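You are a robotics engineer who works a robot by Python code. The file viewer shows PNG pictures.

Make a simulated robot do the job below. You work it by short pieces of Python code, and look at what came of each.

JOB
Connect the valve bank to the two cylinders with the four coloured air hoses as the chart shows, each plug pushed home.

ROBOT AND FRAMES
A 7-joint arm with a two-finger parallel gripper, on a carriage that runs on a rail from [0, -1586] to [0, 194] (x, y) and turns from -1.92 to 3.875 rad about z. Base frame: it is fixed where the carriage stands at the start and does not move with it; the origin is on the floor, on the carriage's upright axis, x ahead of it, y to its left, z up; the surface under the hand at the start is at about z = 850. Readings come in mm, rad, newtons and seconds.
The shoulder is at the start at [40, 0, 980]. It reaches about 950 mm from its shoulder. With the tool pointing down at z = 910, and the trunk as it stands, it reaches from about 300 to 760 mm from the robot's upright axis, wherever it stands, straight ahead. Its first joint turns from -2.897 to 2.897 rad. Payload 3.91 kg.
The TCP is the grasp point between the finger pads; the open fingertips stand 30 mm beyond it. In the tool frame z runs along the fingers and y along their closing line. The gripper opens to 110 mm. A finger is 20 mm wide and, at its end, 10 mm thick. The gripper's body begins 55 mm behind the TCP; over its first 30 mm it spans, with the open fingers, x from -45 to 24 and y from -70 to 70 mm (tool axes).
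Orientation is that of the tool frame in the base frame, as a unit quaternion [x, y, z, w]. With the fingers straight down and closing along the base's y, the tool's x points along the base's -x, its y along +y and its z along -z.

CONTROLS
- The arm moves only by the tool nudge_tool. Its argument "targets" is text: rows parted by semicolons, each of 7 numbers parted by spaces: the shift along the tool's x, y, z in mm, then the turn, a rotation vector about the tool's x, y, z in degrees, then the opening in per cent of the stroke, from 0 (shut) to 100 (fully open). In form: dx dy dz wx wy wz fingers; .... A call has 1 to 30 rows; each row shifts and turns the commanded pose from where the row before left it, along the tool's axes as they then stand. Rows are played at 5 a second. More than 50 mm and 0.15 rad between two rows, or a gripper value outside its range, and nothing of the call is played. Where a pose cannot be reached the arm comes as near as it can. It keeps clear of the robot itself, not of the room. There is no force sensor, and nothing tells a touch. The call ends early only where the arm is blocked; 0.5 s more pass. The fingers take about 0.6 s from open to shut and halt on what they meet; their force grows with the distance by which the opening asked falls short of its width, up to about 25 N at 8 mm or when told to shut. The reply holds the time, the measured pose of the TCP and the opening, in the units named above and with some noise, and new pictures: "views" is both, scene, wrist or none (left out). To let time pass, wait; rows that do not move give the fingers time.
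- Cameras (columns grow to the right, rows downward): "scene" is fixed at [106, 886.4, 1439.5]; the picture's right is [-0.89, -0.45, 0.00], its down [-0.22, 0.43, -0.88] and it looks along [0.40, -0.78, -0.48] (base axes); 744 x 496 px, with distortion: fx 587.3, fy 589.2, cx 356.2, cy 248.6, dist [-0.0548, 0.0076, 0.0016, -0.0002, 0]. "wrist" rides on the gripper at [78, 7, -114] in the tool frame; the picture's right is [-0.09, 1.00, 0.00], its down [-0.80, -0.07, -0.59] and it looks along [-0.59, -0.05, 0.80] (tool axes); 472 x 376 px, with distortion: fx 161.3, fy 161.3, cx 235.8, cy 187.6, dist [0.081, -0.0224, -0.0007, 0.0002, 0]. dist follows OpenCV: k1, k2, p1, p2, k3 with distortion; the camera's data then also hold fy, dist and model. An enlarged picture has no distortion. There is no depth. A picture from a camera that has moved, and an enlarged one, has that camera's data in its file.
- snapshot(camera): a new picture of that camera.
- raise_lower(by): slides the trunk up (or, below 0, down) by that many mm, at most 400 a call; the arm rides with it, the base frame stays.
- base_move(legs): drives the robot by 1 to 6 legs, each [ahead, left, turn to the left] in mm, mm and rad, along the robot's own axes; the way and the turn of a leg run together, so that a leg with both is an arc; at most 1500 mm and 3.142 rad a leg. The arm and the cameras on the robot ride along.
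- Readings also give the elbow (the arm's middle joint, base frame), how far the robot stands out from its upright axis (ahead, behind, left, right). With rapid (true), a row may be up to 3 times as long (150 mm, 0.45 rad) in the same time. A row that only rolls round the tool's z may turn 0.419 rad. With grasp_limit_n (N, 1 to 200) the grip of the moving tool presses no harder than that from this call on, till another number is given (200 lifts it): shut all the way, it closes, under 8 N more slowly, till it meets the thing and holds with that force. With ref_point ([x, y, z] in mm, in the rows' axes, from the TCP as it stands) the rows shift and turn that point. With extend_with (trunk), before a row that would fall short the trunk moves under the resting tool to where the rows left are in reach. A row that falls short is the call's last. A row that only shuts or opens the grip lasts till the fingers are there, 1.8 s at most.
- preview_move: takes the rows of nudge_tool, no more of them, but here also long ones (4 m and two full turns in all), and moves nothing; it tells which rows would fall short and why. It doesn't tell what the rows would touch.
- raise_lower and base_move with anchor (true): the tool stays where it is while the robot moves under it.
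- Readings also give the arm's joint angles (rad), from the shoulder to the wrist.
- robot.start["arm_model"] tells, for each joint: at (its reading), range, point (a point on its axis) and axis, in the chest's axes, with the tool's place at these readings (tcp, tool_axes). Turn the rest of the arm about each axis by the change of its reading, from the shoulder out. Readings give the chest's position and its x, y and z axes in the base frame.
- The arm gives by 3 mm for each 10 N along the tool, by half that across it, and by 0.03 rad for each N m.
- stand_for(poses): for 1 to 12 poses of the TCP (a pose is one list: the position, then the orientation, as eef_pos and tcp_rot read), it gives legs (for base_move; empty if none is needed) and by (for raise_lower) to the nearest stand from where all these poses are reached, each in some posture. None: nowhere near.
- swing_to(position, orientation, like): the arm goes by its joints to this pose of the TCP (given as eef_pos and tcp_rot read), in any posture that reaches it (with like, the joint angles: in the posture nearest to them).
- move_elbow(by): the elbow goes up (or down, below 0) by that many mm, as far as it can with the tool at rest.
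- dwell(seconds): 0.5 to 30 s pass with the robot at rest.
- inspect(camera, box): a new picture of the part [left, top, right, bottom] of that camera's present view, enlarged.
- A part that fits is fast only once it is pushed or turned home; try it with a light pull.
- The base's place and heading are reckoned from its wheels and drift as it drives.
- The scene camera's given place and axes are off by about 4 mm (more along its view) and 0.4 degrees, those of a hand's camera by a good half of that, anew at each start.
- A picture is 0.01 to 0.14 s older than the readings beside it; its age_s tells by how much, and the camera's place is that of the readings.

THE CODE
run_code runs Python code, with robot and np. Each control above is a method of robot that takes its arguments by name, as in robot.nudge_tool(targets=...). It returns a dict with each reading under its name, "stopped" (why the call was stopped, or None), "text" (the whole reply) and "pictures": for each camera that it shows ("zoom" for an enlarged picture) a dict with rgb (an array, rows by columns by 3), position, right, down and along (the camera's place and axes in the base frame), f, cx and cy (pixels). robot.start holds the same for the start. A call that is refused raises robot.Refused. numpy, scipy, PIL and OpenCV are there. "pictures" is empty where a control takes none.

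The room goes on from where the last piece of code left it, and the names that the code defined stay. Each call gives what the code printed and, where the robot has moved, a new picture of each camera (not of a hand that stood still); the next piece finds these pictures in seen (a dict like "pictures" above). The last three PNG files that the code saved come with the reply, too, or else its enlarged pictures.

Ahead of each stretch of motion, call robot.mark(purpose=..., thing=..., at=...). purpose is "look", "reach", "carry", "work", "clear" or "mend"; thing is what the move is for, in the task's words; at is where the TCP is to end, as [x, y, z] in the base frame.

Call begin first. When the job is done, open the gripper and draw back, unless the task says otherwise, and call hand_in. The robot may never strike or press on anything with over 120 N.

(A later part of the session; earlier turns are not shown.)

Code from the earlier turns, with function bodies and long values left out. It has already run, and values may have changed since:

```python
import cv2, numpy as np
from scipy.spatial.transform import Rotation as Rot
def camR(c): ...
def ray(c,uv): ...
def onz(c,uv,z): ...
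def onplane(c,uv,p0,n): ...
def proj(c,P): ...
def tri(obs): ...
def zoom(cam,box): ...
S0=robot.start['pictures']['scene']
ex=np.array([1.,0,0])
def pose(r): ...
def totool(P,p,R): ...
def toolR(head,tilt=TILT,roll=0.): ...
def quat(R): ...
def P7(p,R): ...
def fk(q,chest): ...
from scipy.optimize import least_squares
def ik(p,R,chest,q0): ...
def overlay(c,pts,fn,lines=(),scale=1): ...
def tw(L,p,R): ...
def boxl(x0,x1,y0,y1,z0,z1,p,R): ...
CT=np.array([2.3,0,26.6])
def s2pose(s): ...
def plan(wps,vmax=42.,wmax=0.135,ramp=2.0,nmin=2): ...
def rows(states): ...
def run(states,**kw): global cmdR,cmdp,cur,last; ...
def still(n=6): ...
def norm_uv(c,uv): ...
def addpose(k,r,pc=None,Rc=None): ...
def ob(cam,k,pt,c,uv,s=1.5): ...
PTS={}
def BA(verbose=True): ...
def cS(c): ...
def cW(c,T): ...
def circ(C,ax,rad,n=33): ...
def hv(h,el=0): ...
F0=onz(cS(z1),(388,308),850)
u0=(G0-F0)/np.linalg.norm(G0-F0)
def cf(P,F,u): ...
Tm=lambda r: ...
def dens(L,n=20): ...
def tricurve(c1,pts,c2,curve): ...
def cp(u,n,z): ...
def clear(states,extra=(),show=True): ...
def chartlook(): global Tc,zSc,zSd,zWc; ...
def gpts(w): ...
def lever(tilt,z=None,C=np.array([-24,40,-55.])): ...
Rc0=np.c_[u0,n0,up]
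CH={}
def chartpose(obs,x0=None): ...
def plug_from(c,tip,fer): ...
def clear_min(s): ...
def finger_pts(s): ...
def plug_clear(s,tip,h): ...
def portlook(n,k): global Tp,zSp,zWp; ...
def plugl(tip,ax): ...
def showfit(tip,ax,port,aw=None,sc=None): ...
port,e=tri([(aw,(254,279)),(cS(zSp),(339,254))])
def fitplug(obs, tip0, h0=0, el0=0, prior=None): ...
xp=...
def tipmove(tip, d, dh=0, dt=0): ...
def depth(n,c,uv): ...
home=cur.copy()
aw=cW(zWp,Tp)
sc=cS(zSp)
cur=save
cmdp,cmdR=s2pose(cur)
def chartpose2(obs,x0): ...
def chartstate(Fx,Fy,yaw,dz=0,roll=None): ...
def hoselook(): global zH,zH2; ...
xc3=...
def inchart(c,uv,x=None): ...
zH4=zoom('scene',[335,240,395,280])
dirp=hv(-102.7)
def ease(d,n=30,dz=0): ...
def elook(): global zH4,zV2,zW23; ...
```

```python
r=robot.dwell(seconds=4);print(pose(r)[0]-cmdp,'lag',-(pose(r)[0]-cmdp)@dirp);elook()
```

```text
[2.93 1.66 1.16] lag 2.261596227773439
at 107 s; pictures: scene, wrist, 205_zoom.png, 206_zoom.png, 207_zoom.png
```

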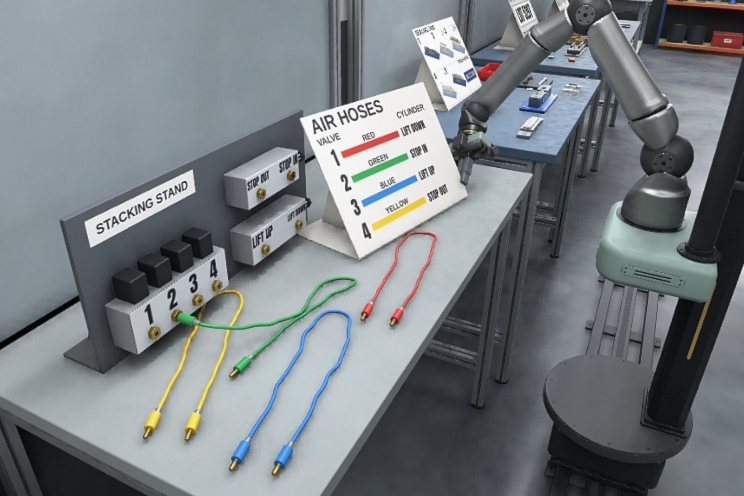

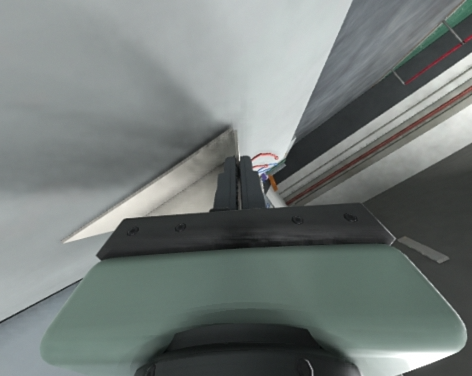

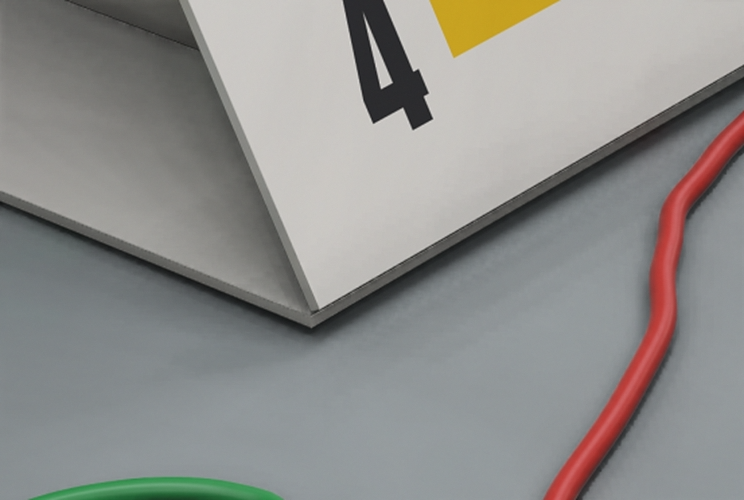

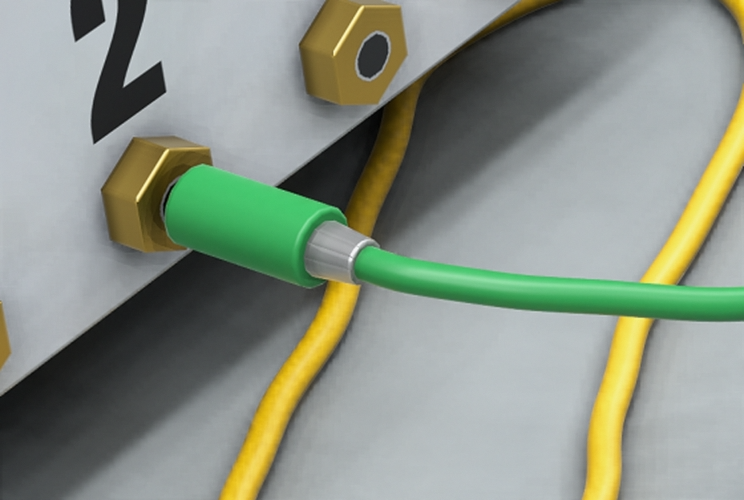

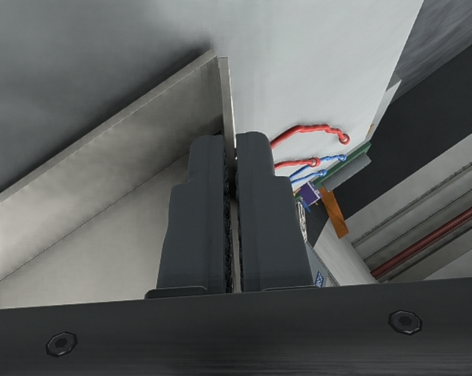

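```python
zH3=zoom('scene',[280,70,480,270])
```

```text
at 107 s; pictures: 209_zoom.png
```

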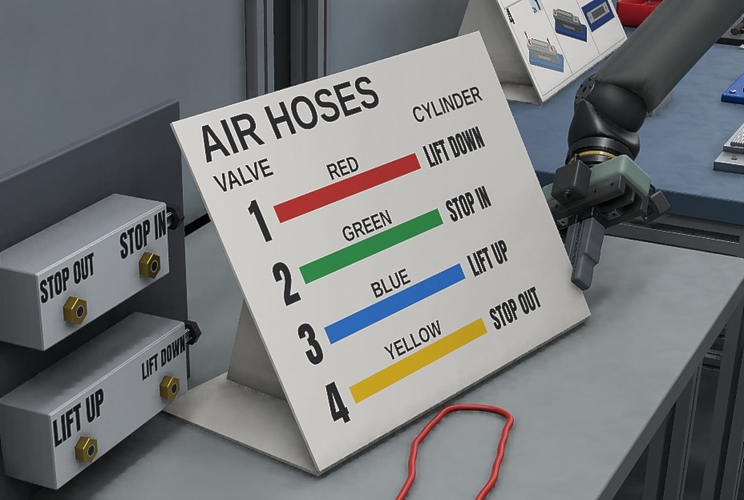

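```python
c=cS(zH3)
xc4=chartpose2([(c,'TL',(171,123)),(c,'TR',(478,31)),(c,'BR',(590,315)),(cS(zH4),'BL',(318,311)),(c,'yTL',(350,387)),(c,'yBR',(487,333)),(c,'bTL',(324,328)),(c,'bBR',(466,279))],xc3)
R4=Rot.from_euler('ZYX',xc4[3:6],degrees=True).as_matrix()
print([ (xc4[:3]+R4@np.array(v)).round(1) for v in ([0,181,0],[420,0,0],[420,181,0])])
pr,Rr=R4.T@(cmdp-xc4[:3]),R4.T@cmdR
def state_from(p,R,w):
    f=lambda a:Rot.from_matrix(toolR(*a).T@R).as_rotvec()
    a=least_squares(f,cur[3:6]).x;return np.r_[p+R@CT,a,w]
def chartst(F,yaw,pitch=0,roll=0):
    R=Rot.from_euler('ZYX',[yaw,pitch,roll],degrees=True).as_matrix();return state_from(np.array(F)+R@pr,R@Rr,0)
yaw0=np.degrees(np.arctan2(u0[1],u0[0]));print(F0,yaw0)
W=[chartst([560,-150,856],-100),chartst([610,-203,856],-96),chartst([664,-210,854],yaw0),chartst([F0[0],F0[1],850.3],yaw0)]
st=plan(W,vmax=22,wmax=0.05)
for s in st:
    p,R=s2pose(s);Rc_=R@Rr.T;F=p-Rc_@pr;print(s.round(1),F.round(0),(F+Rc_@[0,181,0]).round(0))
print(robot.preview_move(targets=rows(st))['text'])
```

```text
chart F [562.82 -33.05 854.53] yaw,pitch,roll [-103.05    0.06   -0.78] res [ 0. -1. -0. -0.  0. -1. -0. -1.  1.  1.  1.  1.  0.  2. -0.  0.]
[array([739.1, -73.9, 852.1]), array([ 468. , -442.2,  854.1]), array([ 644.3, -483.1,  851.6])]
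[ 668.86 -209.35  850.  ] -93.49986503989518
[ 481.  -452.8  886.4   77.1   50.    31.4    0. ] [562. -38. 855.] [739. -79. 852.]
[ 481.5 -469.   886.7   77.3   50.    31.3    0. ] [561. -54. 855.] [738. -94. 853.]
[ 483.1 -490.7  887.2   77.7   50.    31.1    0. ] [560. -75. 855.] [ 737. -114.  854.]
[ 485.8 -512.2  887.7   78.2   50.    30.9    0. ] [559. -96. 856.] [ 736. -133.  855.]
[ 489.9 -533.6  888.    78.8   49.9   30.8    0. ] [ 559. -117.  856.] [ 737. -152.  855.]
[ 495.3 -554.6  888.3   79.5   49.9   30.7    0. ] [ 559. -137.  856.] [ 737. -170.  856.]
[ 503.2 -574.7  888.4   80.3   49.9   30.7    0. ] [ 561. -156.  856.] [ 739. -187.  856.]
[ 517.1 -591.   888.4   81.2   49.9   30.7    0. ] [ 569. -172.  856.] [ 748. -200.  856.]
[ 534.1 -604.2  888.4   82.    49.9   30.7    0. ] [ 579. -184.  856.] [ 759. -209.  856.]
[ 552.7 -614.8  888.4   82.9   49.9   30.7    0. ] [ 592. -194.  856.] [ 771. -217.  856.]
[ 572.7 -622.6  888.4   83.7   49.9   30.7    0. ] [ 606. -202.  856.] [ 785. -221.  856.]
[ 593.7 -626.7  888.3   84.6   49.9   30.7    0. ] [ 620. -205.  856.] [ 800. -222.  856.]
[ 614.9 -629.6  888.    85.6   49.9   30.7    0. ] [ 634. -208.  856.] [ 815. -222.  856.]
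[ 636.2 -631.5  887.3   86.3   49.9   30.7    0. ] [ 650. -210.  855.] [ 831. -221.  855.]
[ 652.3 -632.   886.2   86.5   49.9   30.7    0. ] [ 665. -210.  854.] [ 845. -221.  854.]
[ 656.4 -631.4  882.7   86.5   49.9   30.7    0. ] [ 669. -209.  850.] [ 850. -220.  850.]
every row is in reach
at 107 s; pictures: scene, wrist
```

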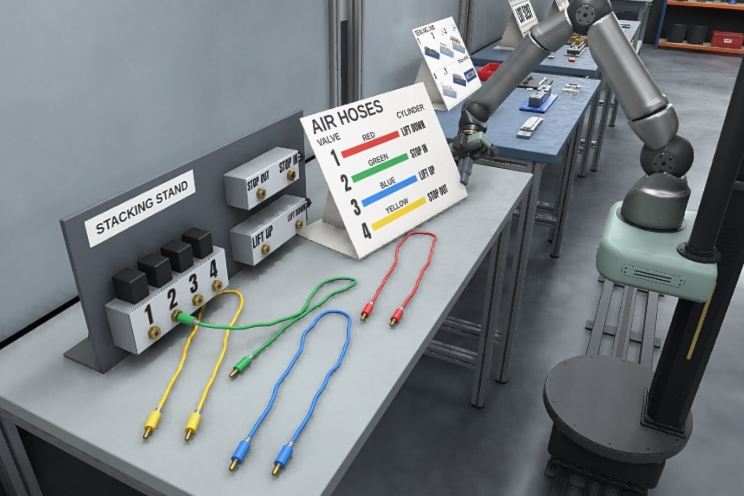

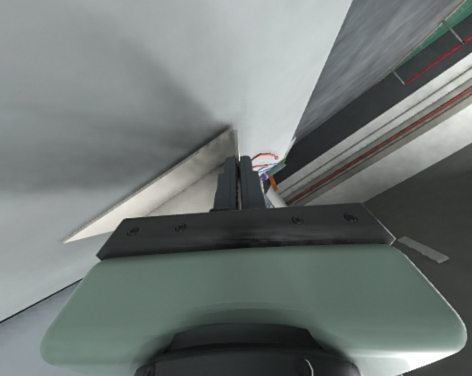

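```python
robot.mark(purpose='mend',thing='chart, back to its place',at=list(s2pose(st[-1])[0]))
r=run(st)
zH3=zoom('scene',[280,55,440,225])
overlay(cS(zH3),[],'o1.png',[[F0+Rc0@np.array(CH[k]) for k in ('BL','TL','TR','BR','BL')]]);
```

```text
n 16 t 110.2 stopped None pinch [ 659.  -629.9  884. ] err [2.4 1.4 1.3] rot [ 0.14 -0.27 -0.13] w 2.5 q [0.271, 1.134, -0.019, 0.799, 0.794, 1.833, -1.585] chest [0.3, -614.8, 978.5]
at 110 s; pictures: scene, wrist, o1.png
```

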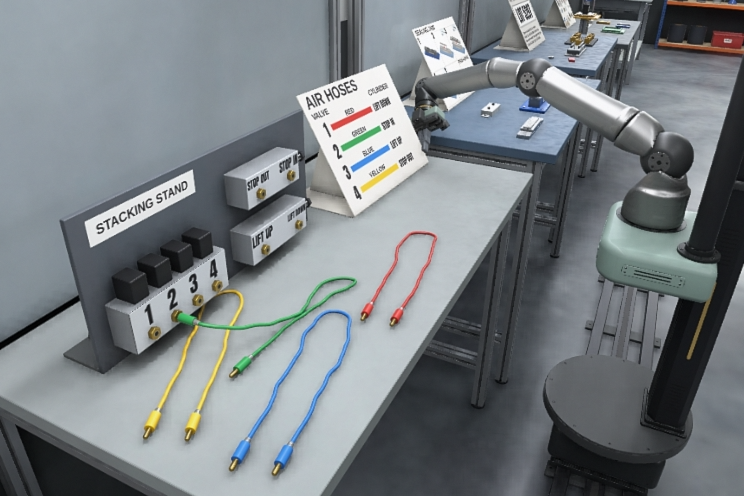

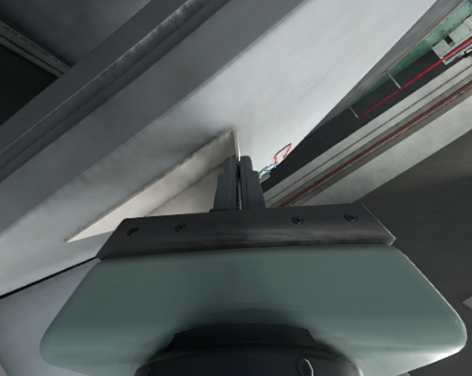

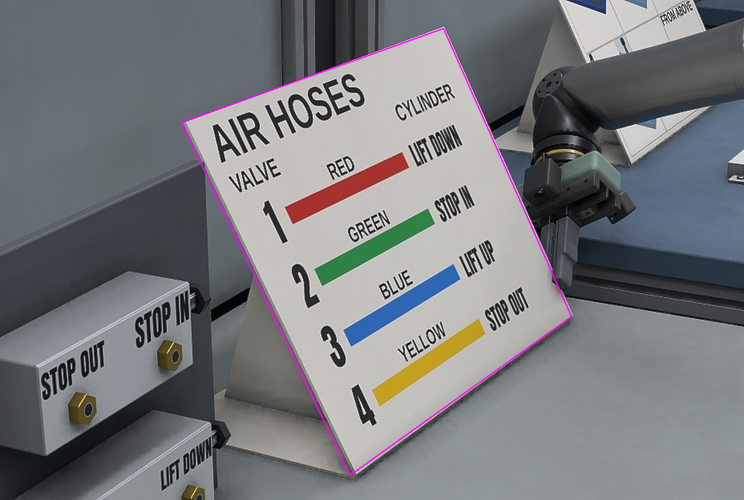

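```python
zr_=zoom('scene',[345,285,425,339]);zb_=zoom('scene',[215,425,310,489]);zg_=zoom('scene',[180,290,320,385])
```

```text
at 110 s; pictures: 215_zoom.png, 216_zoom.png, 217_zoom.png
```

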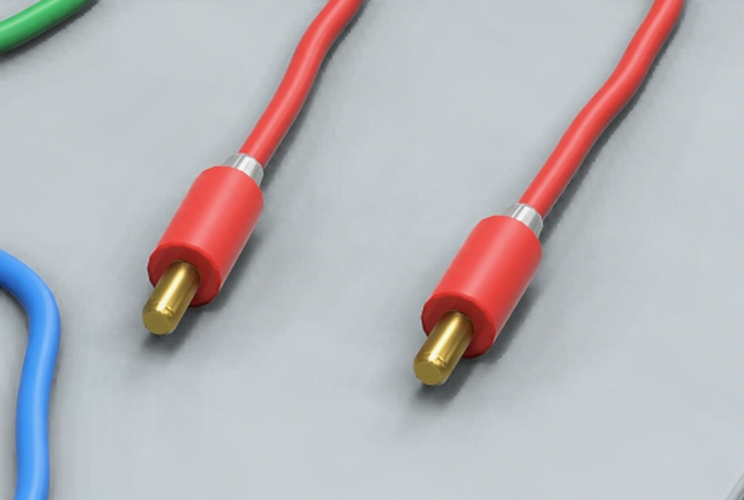

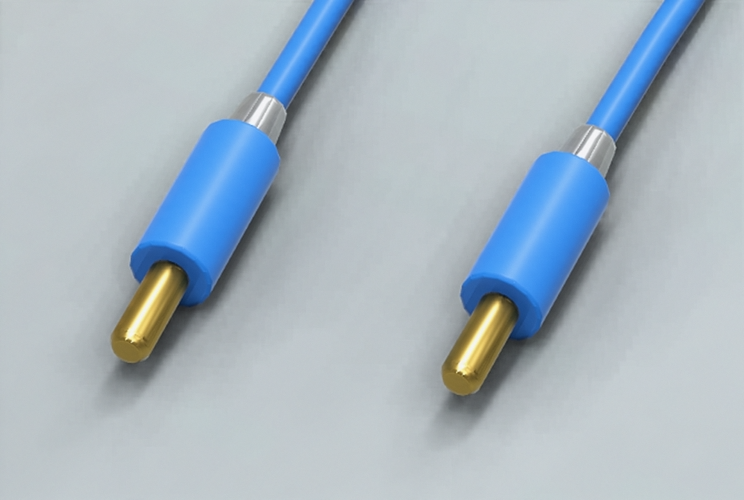

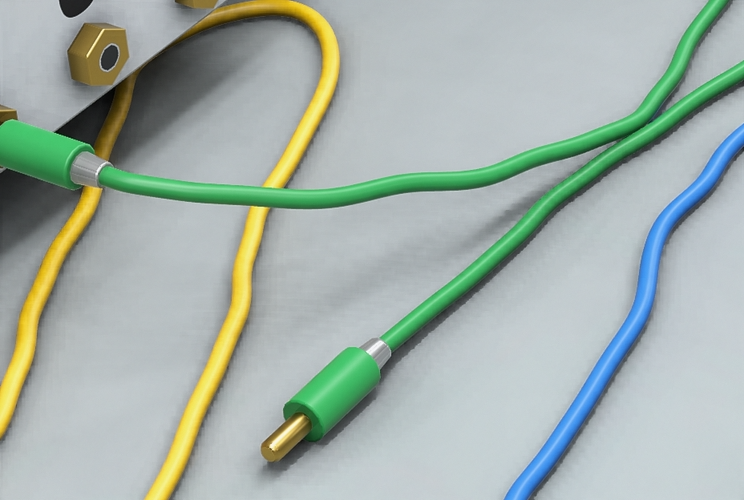

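```python
tr1,hr1=plug_from(cS(zr_),(157,322),(249,165));tr2,hr2=plug_from(cS(zr_),(430,372),(528,215))
tb1,hb1=plug_from(cS(zb_),(127,350),(268,104));tb2,hb2=plug_from(cS(zb_),(459,382),(599,136))
tg,hg=plug_from(cS(zg_),(269,453),(381,347))
g=tr1-hv(hr1)*32.5;print(g)
robot.mark(purpose='clear',thing='chart',at=[g[0],g[1]-800,945])
s=cur.copy();s[6]=20
r=run([s])
zt=cmdR[:,2]
pre=g-hv(hr1)*12+[0,-775,62]
st=plan([list(cur[:3]-zt*48)+[86.5,50,30.7,22],[570,-690,925,92,40,18,30],list(pre)+[hr1,24,0,36]],vmax=36)
for s in st:print(s)
print(robot.preview_move(targets=rows(st))['text'])
r=run(st)
```

```text
tip [465.73 149.18 857.1 ] len 54.5 head 97.6
tip [415.02 140.39 857.1 ] len 54.4 head 94.1
tip [468.59 506.21 857.1 ] len 53.5 head 101.5
tip [417.86 487.23 857.1 ] len 53.7 head 98.1
tip [575.49 367.25 857.1 ] len 52.8 head 89.6
[470.04 116.97 857.1 ]
n 1 t 110.7 stopped None pinch [ 659.1 -629.9  884. ] err [2.6 1.4 1.4] rot [-0.05  0.03 -0.31] w 19.7 q [0.269, 1.138, -0.019, 0.791, 0.792, 1.838, -1.576] chest [0.2, -614.8, 978.5]
[ 660.31 -637.65  887.05   86.51   49.95   30.68   20.2 ]
[ 668.2  -657.61  901.09   86.5    49.99   30.7    21.06]
[ 654.86 -678.64  916.41   87.32   48.64   28.93   24.06]
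[ 621.95 -685.59  921.64   89.13   45.53   24.92   26.55]
[ 588.54 -689.26  924.43   90.97   42.13   20.62   28.77]
[ 555.39 -689.65  924.98   92.82   38.09   15.73   31.  ]
[ 524.66 -686.34  924.48   94.56   33.57   10.52   33.  ]
[ 496.93 -679.73  922.71   96.15   28.85    5.28   34.66]
[ 477.75 -672.67  920.2    97.26   25.22    1.32   35.69]
[ 471.63 -669.93  919.1    97.61   24.      0.     36.  ]
every row is in reach
n 10 t 113.3 stopped None pinch [ 473.6 -667.1  919.9] err [1.9 2.9 0.9] rot [-0.18 -0.06  0.01] w 35.5 q [0.216, 0.339, -0.113, 1.902, 0.454, 1.138, -2.272] chest [0.1, -614.8, 978.1]
at 113 s; pictures: scene, wrist
```

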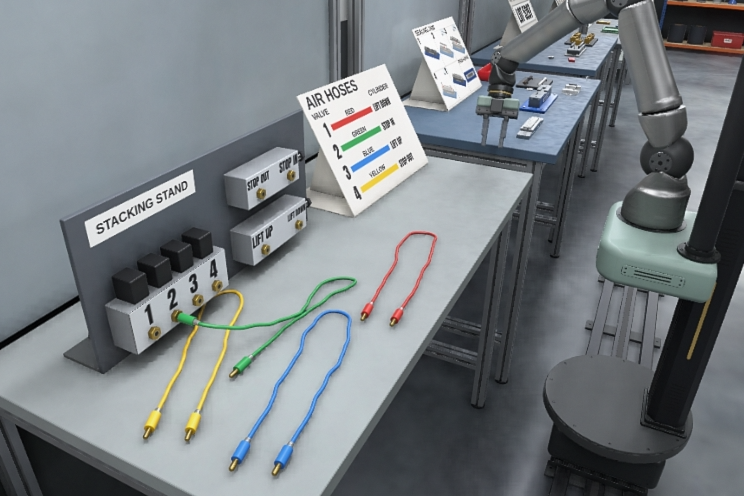

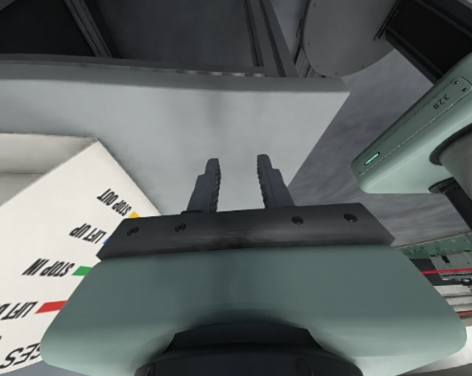

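```python
robot.mark(purpose='reach',thing='red hose plug',at=[g[0],g[1]-9,883])
r=robot.base_move(legs=[[0,775,0]]);last=r;print(r['text'])
cur[1]+=775;cmdp,cmdR=s2pose(cur);print('err',pose(r)[0]-cmdp)
Tq=pose(r)
zWq=zoom('wrist',[190,95,310,191]);zSq=zoom('scene',[335,260,435,335])
```

```text
t: 117.5
eef_pos: [474.1, 101.7, 945.5]
tcp_rot: [0.737, -0.643, -0.155, -0.137]
gripper_width: 35.5
joint angles: [0.216, 0.339, -0.113, 1.899, 0.452, 1.141, -2.271]
elbow: [197.7, 120.5, 1324.0]
trunk travel left (down, up): [-424.0, 166.0]
robot x, y, heading: [-2.6, 161.6, 0.002]
stands out: [541.0, 209.0, 243.0, 1958.0]
chest position: [0.3, 161.7, 978.3]
chest axes: [[1.0, 0.0031, 0.0002], [-0.0031, 1.0, 0.0], [-0.0002, 0.0, 1.0]]
err [1.32 5.27 1.16]
at 118 s; pictures: scene, wrist, 223_zoom.png, 224_zoom.png
```

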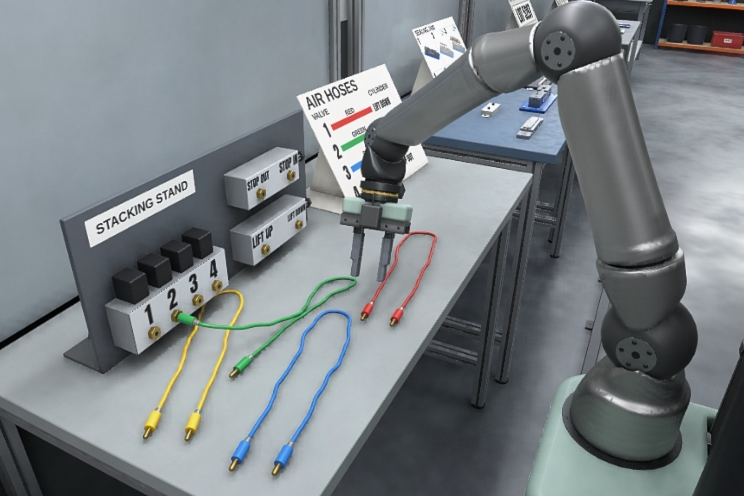

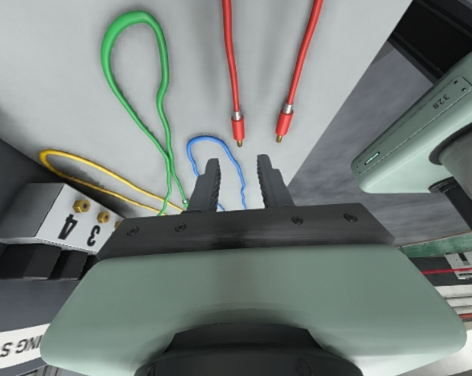

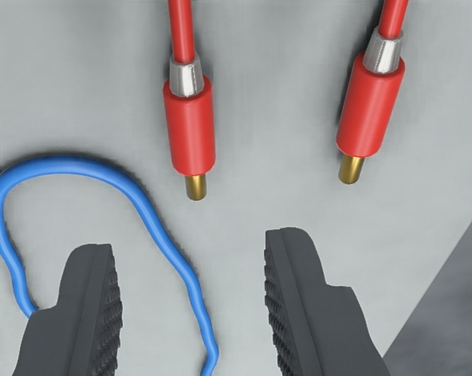

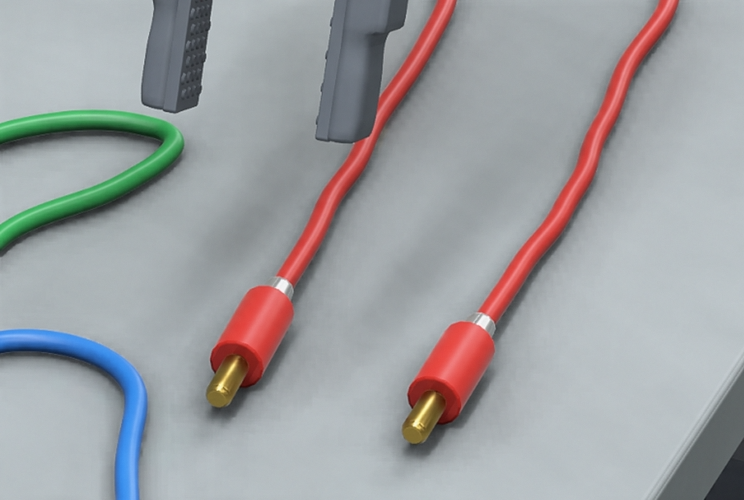

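```python
def locate(T,wobs,sobs=(),sp=3.):
    def f(x):
        Tt=(T[0]+x[:3],Rot.from_rotvec(x[3:]*1e-3).as_matrix()@T[1])
        out=[x[:3]/sp,x[3:]/4]
        for c,P,uv in wobs: out.append((proj(cW(c,Tt),P)-uv)/(c['f']/400))
        for c,pt,uv in sobs: out.append((proj(cS(c),Tt[0]+Tt[1]@np.array(pt))-uv)/2.5)
        return np.concatenate(out)
    s=least_squares(f,np.zeros(6));print('d',s.x.round(2),'res',s.fun[6:].round(1))
    return T[0]+s.x[:3],Rot.from_rotvec(s.x[3:]*1e-3).as_matrix()@T[1]
w=last['gripper_width']/2
Tt=locate((Tq[0],cmdR),[(zWq,tr1,(197,191)),(zWq,tr2,(349,175)),(zWq,tr1-hv(hr1)*54,(184,60)),(zWq,tr2-hv(hr2)*54,(389,34))],[(zSq,(-10,-w,30),(178,111)),(zSq,(-10,w,30),(316,138))])
print('true-cmd',Tt[0]-cmdp)
```

```text
d [ 0.56 -2.   -0.22  4.69  0.81 -0.68] res [-0.4  3.7 -0.7  2.9  0.3 -2.2  0.7 -2.6  1.2 -0.3 -0.6 -1.2]
true-cmd [1.88 3.27 0.94]
at 118 s; pictures: none, as the robot has not moved
```

```python
cur[:3]+=[1.5,3.3,0.7];cmdp,cmdR=s2pose(cur)
def grab(tip,h,hh=None,w=28):
    g=tip-hv(h)*32.5;hh=h if hh is None else hh
    st=plan([list(g-hv(h)*2+[0,0,20])+[hh,24,0,w+2],[g[0],g[1],857.4,hh,24,0,w]],vmax=22) if cur[2]>890 else plan([[g[0],g[1],857.4,hh,24,0,w]],vmax=20)
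    clear(st);run(st)
    s=cur.copy();s[6]=0;run([s])
    global zWg,zSg
    uv=proj(cS(S0),g);zWg=zoom('wrist',[200,142,278,205]);zSg=zoom('scene',[uv[0]-45,uv[1]-35,uv[0]+45,uv[1]+25])
grab(tr1,hr1)
```

```text
{'rail': (159.7, 0), 'table': (73.1, 4), 'body': (165.2, 0), 'bump': (198.3, 0), 'fingers': (186.1, 0), 'cam': (185.8, 0), 'flange': (171.9, 0), 'wrist': (168.9, 4)}
n 5 t 119.1 stopped None pinch [471.1 119.  857.3] err [ 1.1  2.  -0.1] rot [0.05 0.01 0.18] w 28.8 q [0.227, 0.426, -0.086, 1.972, 0.497, 0.993, -2.339] chest [0.6, 162.0, 978.3]
n 1 t 119.7 stopped None pinch [471.2 119.1 857.1] err [ 1.2  2.1 -0.3] rot [0.05 0.01 0.18] w 12.9 q [0.227, 0.428, -0.086, 1.972, 0.497, 0.993, -2.339] chest [0.6, 162.0, 978.3]
at 120 s; pictures: scene, wrist, 228_zoom.png, 229_zoom.png
```

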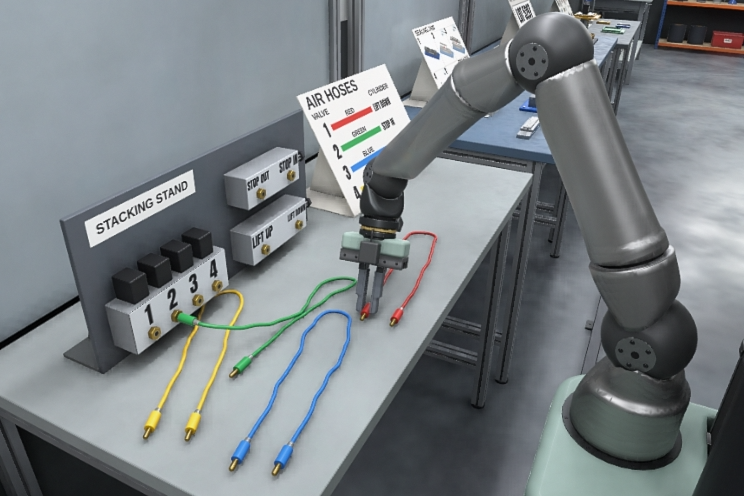

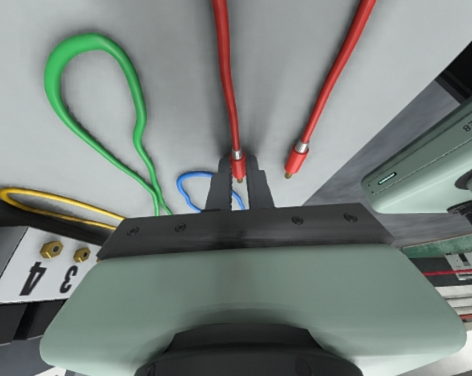

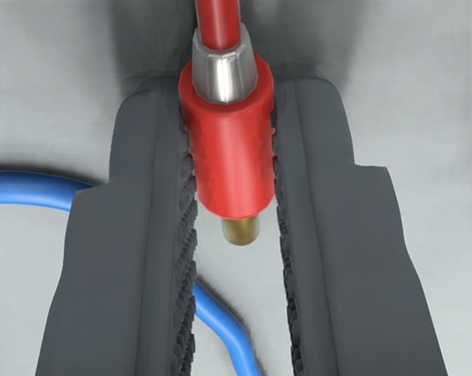

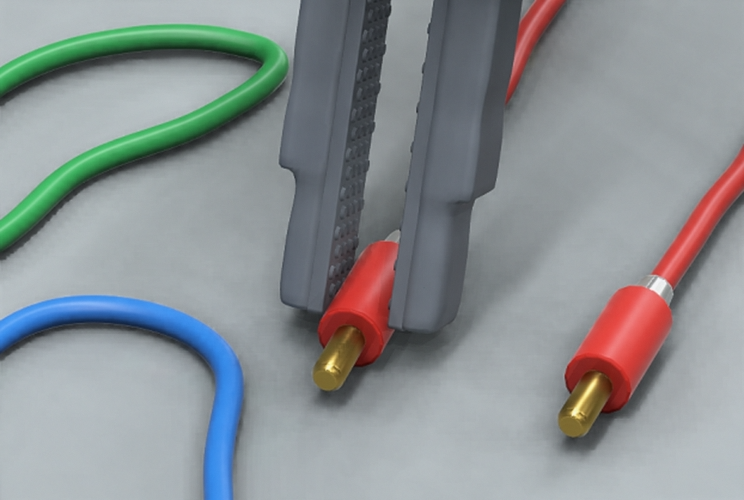

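```python
P=PTS['LD'];print(P)
robot.mark(purpose='carry',thing='red hose plug to LIFT DOWN',at=[P[0]-23,P[1],P[2]+25])
pre=[P[0]-32.5-13,P[1],P[2]+0.5,0,23,0,0]
st=plan([[482,108,895,90,24,0,0],[560,30,945,45,24,0,0],[628,-27,912,6,23,0,0],pre],vmax=32,wmax=0.13);clear(st)
r=run(st);portlook('LD',0)
```

```text
[695.95 -30.74 904.15]
{'rail': (56.2, 15), 'table': (80.5, 0), 'body': (59.2, 15), 'bump': (35.4, 15), 'fingers': (32.9, 15), 'cam': (143.3, 15), 'flange': (53.7, 15), 'wrist': (84.6, 15)}
n 16 t 123.3 stopped None pinch [652.  -28.3 906.4] err [1.4 2.4 1.8] rot [-0.02 -0.18  0.11] w 12.9 q [0.023, 0.599, -0.468, 1.585, 0.634, 0.712, -0.792] chest [0.6, 162.1, 978.3]
at 124 s; pictures: scene, wrist, 232_zoom.png, 233_zoom.png
```

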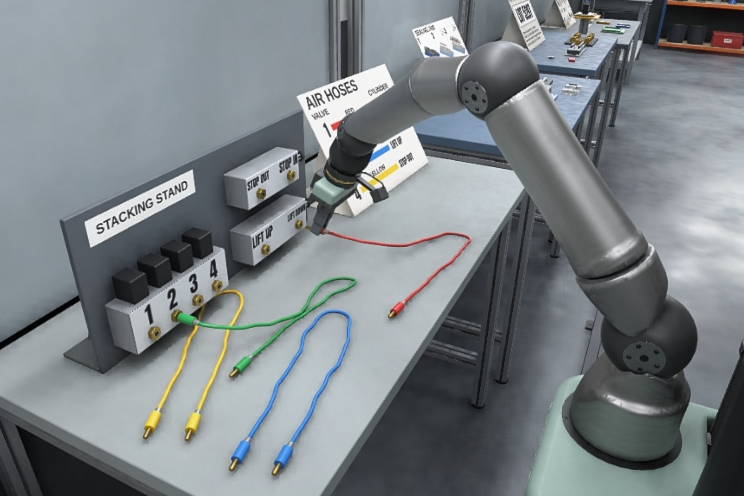

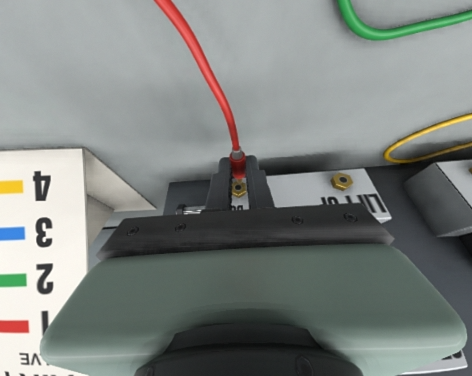

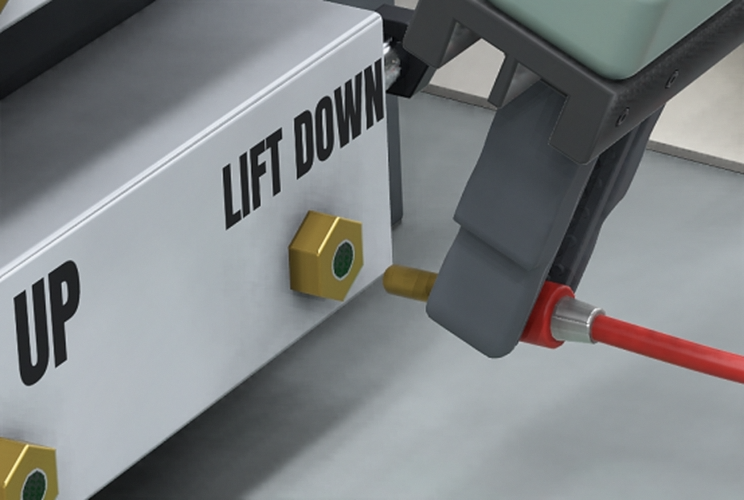

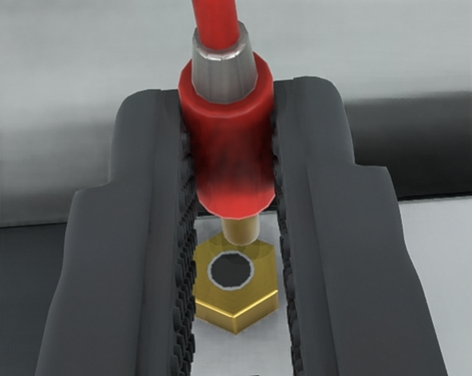

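```python
def align(n,wport,sport,spin,stip,sfer,wpin,wfer,wfront):
    global aw,sc,port,xp
    aw=cW(zWp,Tp);sc=cS(zSp)
    port,e=tri([(aw,wport),(sc,sport)]);print('port',port,e,PTS[n])
    tip=Tp[0]+Tp[1]@CT+ex*32.5
    obs=[(sc,'pin',uv) for uv in spin]+[(sc,'tip',stip),(sc,'fer',sfer),(aw,'fer',wfer),(aw,'front',wfront)]+[(aw,'pin',uv) for uv in wpin]
    xp=fitplug(obs,tip);print('port-tip',port-xp[:3]);showfit(xp[:3],hv(*xp[3:]),port)
align('LD',(230,270),(343,259),[(398,265),(430,272),(392,294),(424,302)],(384,278),(597,326),[(222,226),(259,226)],(216,37),(238,219))
```

```text
port [696.82 -32.6  903.42] [array([-0.1,  0.7]), array([0.2, 0.6])] [695.95 -30.74 904.15]
tip [683.98 -29.49 903.3 ] head,el [ 0.26 -0.61] res [-0.5 -0.3 -0.8 -0.1  0.7 -0.7 -0.4  0.1 -0.2  0.6 -0.2  0.2  0.1  0.2  0.1 -0.1]
port-tip [12.84 -3.11  0.12]
at 124 s; pictures: o1.png, o2.png
```

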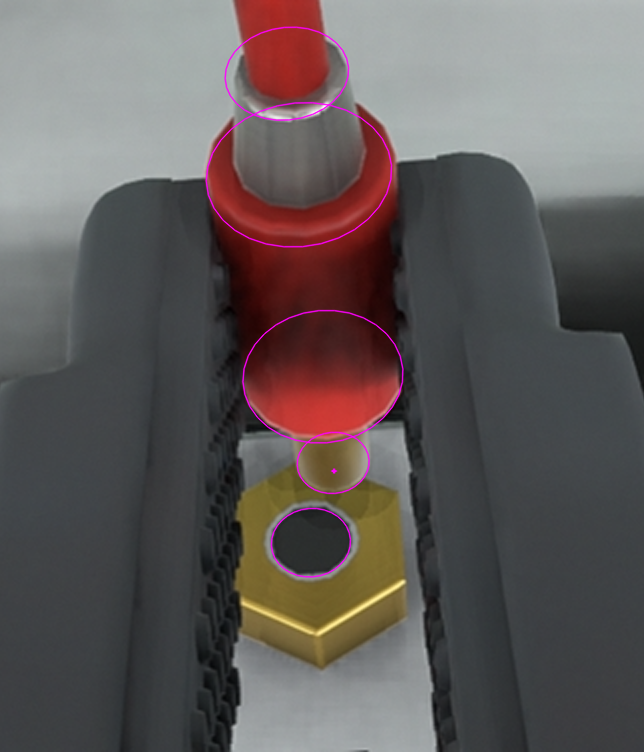

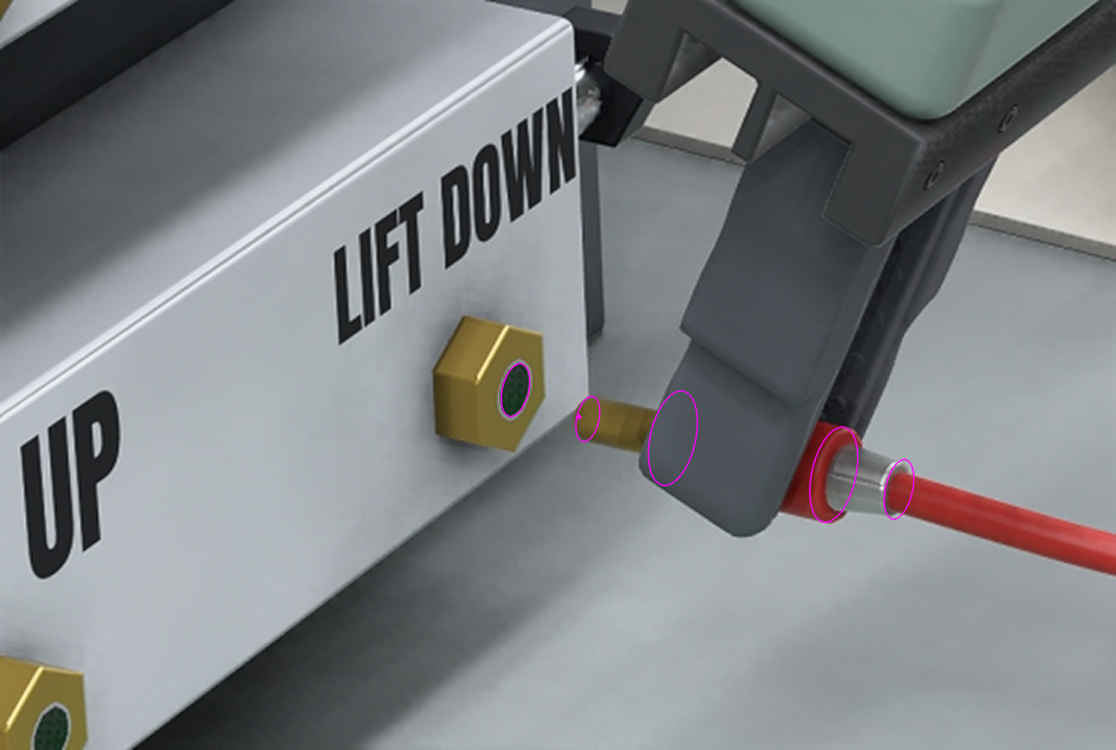

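```python
def closein(n,gap=2.5):
    s,tt=tipmove(xp[:3],port-xp[:3]-[gap,0,0],-xp[3]*0.7,-xp[4]*0.85);print(s)
    st=plan([s],vmax=6,wmax=0.04);clear(st);run(st);portlook(n,0)
closein('LD')
```

```text
[660.78 -33.74 904.47  -0.18  23.52   0.     0.  ]
{'rail': (47.3, 3), 'table': (120.6, 3), 'body': (49.8, 3), 'bump': (26.3, 3), 'fingers': (22.5, 3), 'cam': (134.2, 3), 'flange': (45.1, 3), 'wrist': (75.9, 3)}
n 4 t 124.6 stopped None pinch [662.5 -31.1 906.5] err [1.5 2.6 1.9] rot [-0.14 -0.5   0.27] w 12.9 q [0.033, 0.618, -0.461, 1.555, 0.639, 0.712, -0.792] chest [0.4, 162.1, 978.3]
at 125 s; pictures: scene, wrist, 236_zoom.png, 237_zoom.png
```

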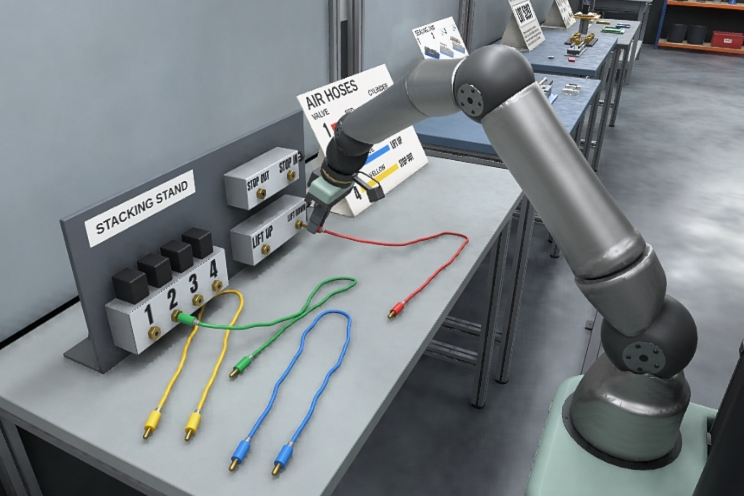

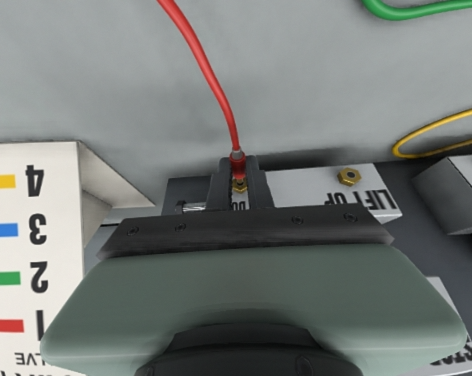

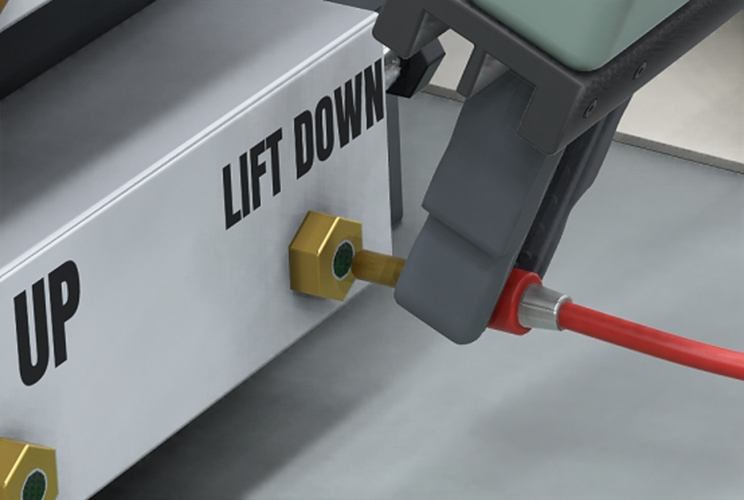

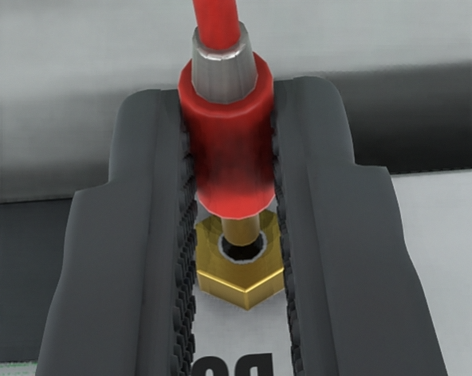

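```python
def push(n,sfer,name,over=3.8):
    global home
    d=depth(n,zSp,sfer);tr=-d-36+over;print('travel',tr)
    robot.mark(purpose='work',thing=name,at=list(cmdp+[tr,0,0]))
    s=cur.copy();s[0]+=tr;st=plan([s],vmax=5);clear(st);run(st+[st[-1]]);home=cur.copy();portlook(n,0)
push('LD',(562,312),'red hose plug into LIFT DOWN')
```

```text
ferrule end from port face -55.95 off axis 0.3
travel 23.746780756165126
{'rail': (25.5, 6), 'table': (120.6, 0), 'body': (26.2, 6), 'bump': (4.9, 6), 'fingers': (-1.2, 6), 'cam': (110.4, 6), 'flange': (23.6, 6), 'wrist': (52.7, 6)}
n 8 t 126.6 stopped None pinch [681.6 -31.2 905.2] err [-2.8  2.5  0.8] rot [-0.05  0.33  0.41] w 12.9 q [0.037, 0.672, -0.463, 1.459, 0.625, 0.761, -0.749] chest [0.0, 162.1, 978.3]
at 127 s; pictures: scene, wrist, 240_zoom.png, 241_zoom.png
```

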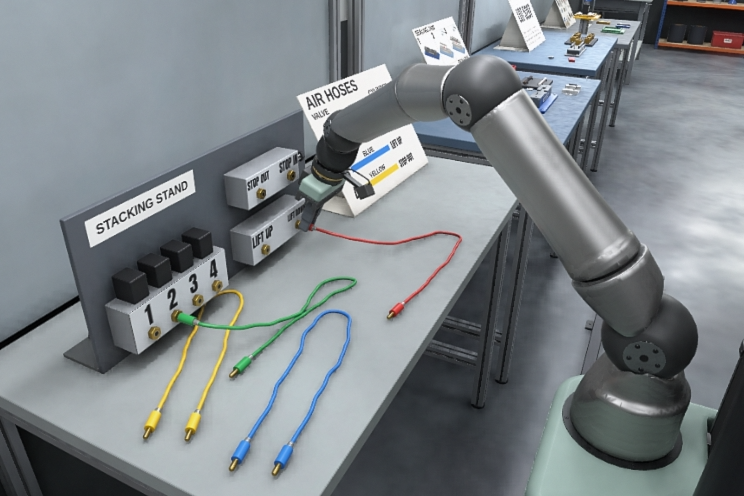

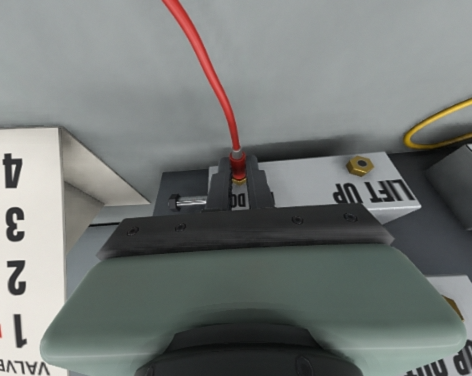

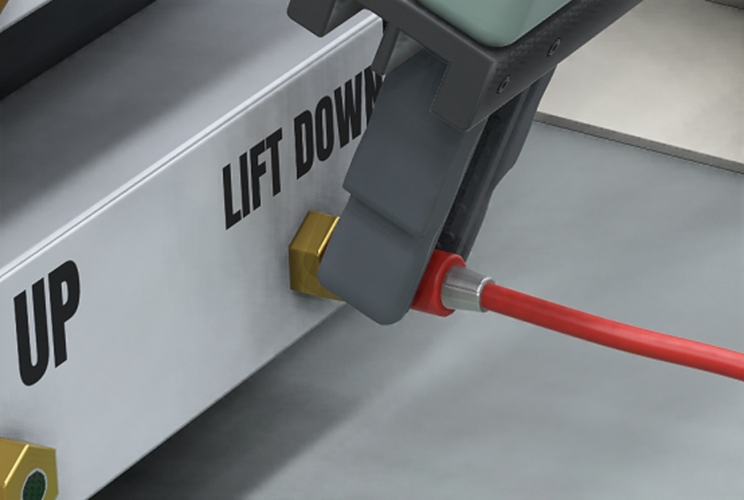

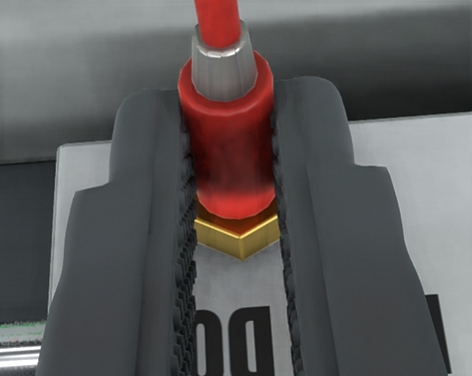

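```python
depth('LD',zSp,(485,294))
def pull(n,name,d=6.3):
    robot.mark(purpose='work',thing='light pull on '+name,at=list(cmdp+[-d,0,0]))
    s=cur.copy();s[0]-=d;run(plan([s],vmax=4));portlook(n,0)
pull('LD','red hose plug at LIFT DOWN')
```

```text
ferrule end from port face -36.6 off axis 0.2
n 4 t 127.6 stopped None pinch [681.5 -31.4 905.8] err [3.  2.4 1.2] rot [-0.27 -0.61  0.36] w 12.9 q [0.038, 0.661, -0.454, 1.48, 0.635, 0.735, -0.764] chest [1.6, 161.7, 979.6]
at 128 s; pictures: scene, wrist, 244_zoom.png, 245_zoom.png
```

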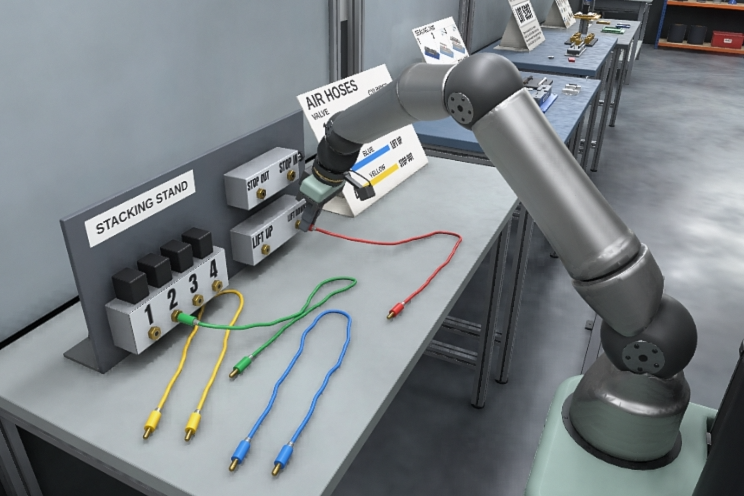

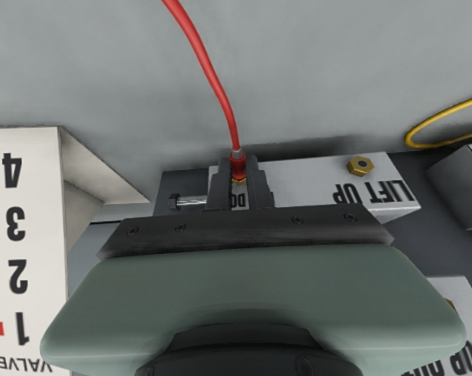

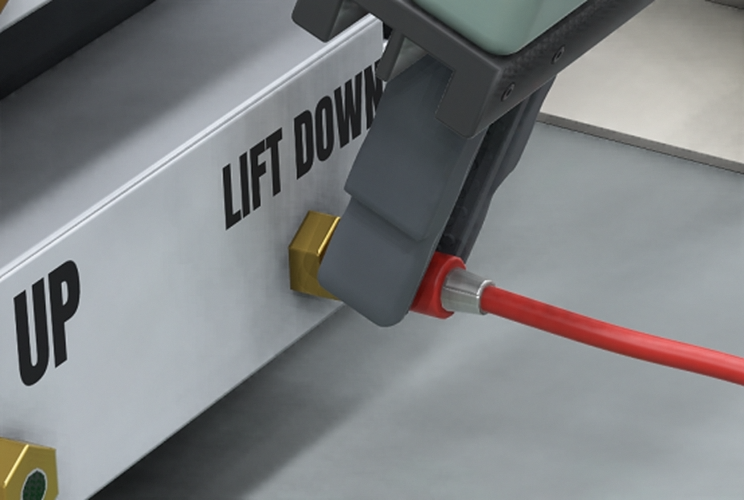

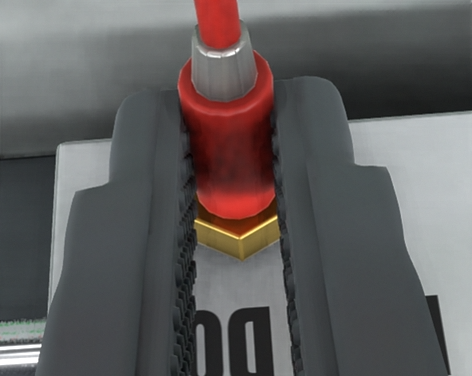

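```python
cur[:3]+=[0.8,2.4,1.0];cmdp,cmdR=s2pose(cur)
def letgo_and_go(name,wps,nxt,vmax=42):
    global cur
    robot.mark(purpose='clear',thing=name,at=list(s2pose(np.array(wps[0],float))[0]))
    s=cur.copy();s[0]+=2.2;s[6]=27;run([s,s])
    st=plan(wps,vmax=vmax);clear(st)
    robot.mark(purpose='reach',thing=nxt,at=list(s2pose(st[-1])[0]-[0,0,st[-1][2]-857.4]))
    pv=robot.preview_move(targets=rows(st))['text']
    if 'every row' not in pv: print(pv);return
    run(st)
def pregrasp(tip,h,hh=None,w=34,dz=45):
    g=tip-hv(h)*32.5;return list(g-hv(h)*8+[0,0,dz])+[h if hh is None else hh,24,0,w]
def pluglook(tip):
    global zWq,zSq,Tq
    Tq=Tm(last);uv=proj(cS(S0),tip);zWq=zoom('wrist',[190,105,290,185]);zSq=zoom('scene',[uv[0]-35,max(uv[1]-55,0),uv[0]+55,min(uv[1]+12,496)])
letgo_and_go('red hose plug at LIFT DOWN',[[655,-25,945,2,24,0,27],[560,200,985,45,24,0,30],pregrasp(tb1,hb1)],'blue hose plug')
pluglook(tb1);zLD=zoom('scene',[275,200,355,254])
```

```text
n 2 t 128.2 stopped None pinch [681.3 -31.6 905.9] err [ 0.1 -0.3  0.4] rot [-0.14  0.09  0.27] w 26.9 q [0.038, 0.667, -0.457, 1.468, 0.63, 0.752, -0.754] chest [1.2, 161.8, 979.6]
{'rail': (29.8, 0), 'table': (117.8, 16), 'body': (34.5, 0), 'bump': (9.7, 0), 'fingers': (7.7, 0), 'cam': (119.2, 0), 'flange': (35.7, 0), 'wrist': (63.7, 0)}
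n 17 t 132.2 stopped None pinch [477.7 465.4 900.5] err [ 1.  -1.1 -1.5] rot [-0.2  -0.14 -0.04] w 33.7 q [-0.4, 0.44, 0.051, 1.801, 0.508, 0.862, -1.653] chest [1.3, 161.8, 980.1]
at 132 s; pictures: scene, wrist, 250_zoom.png, 251_zoom.png, 252_zoom.png
```

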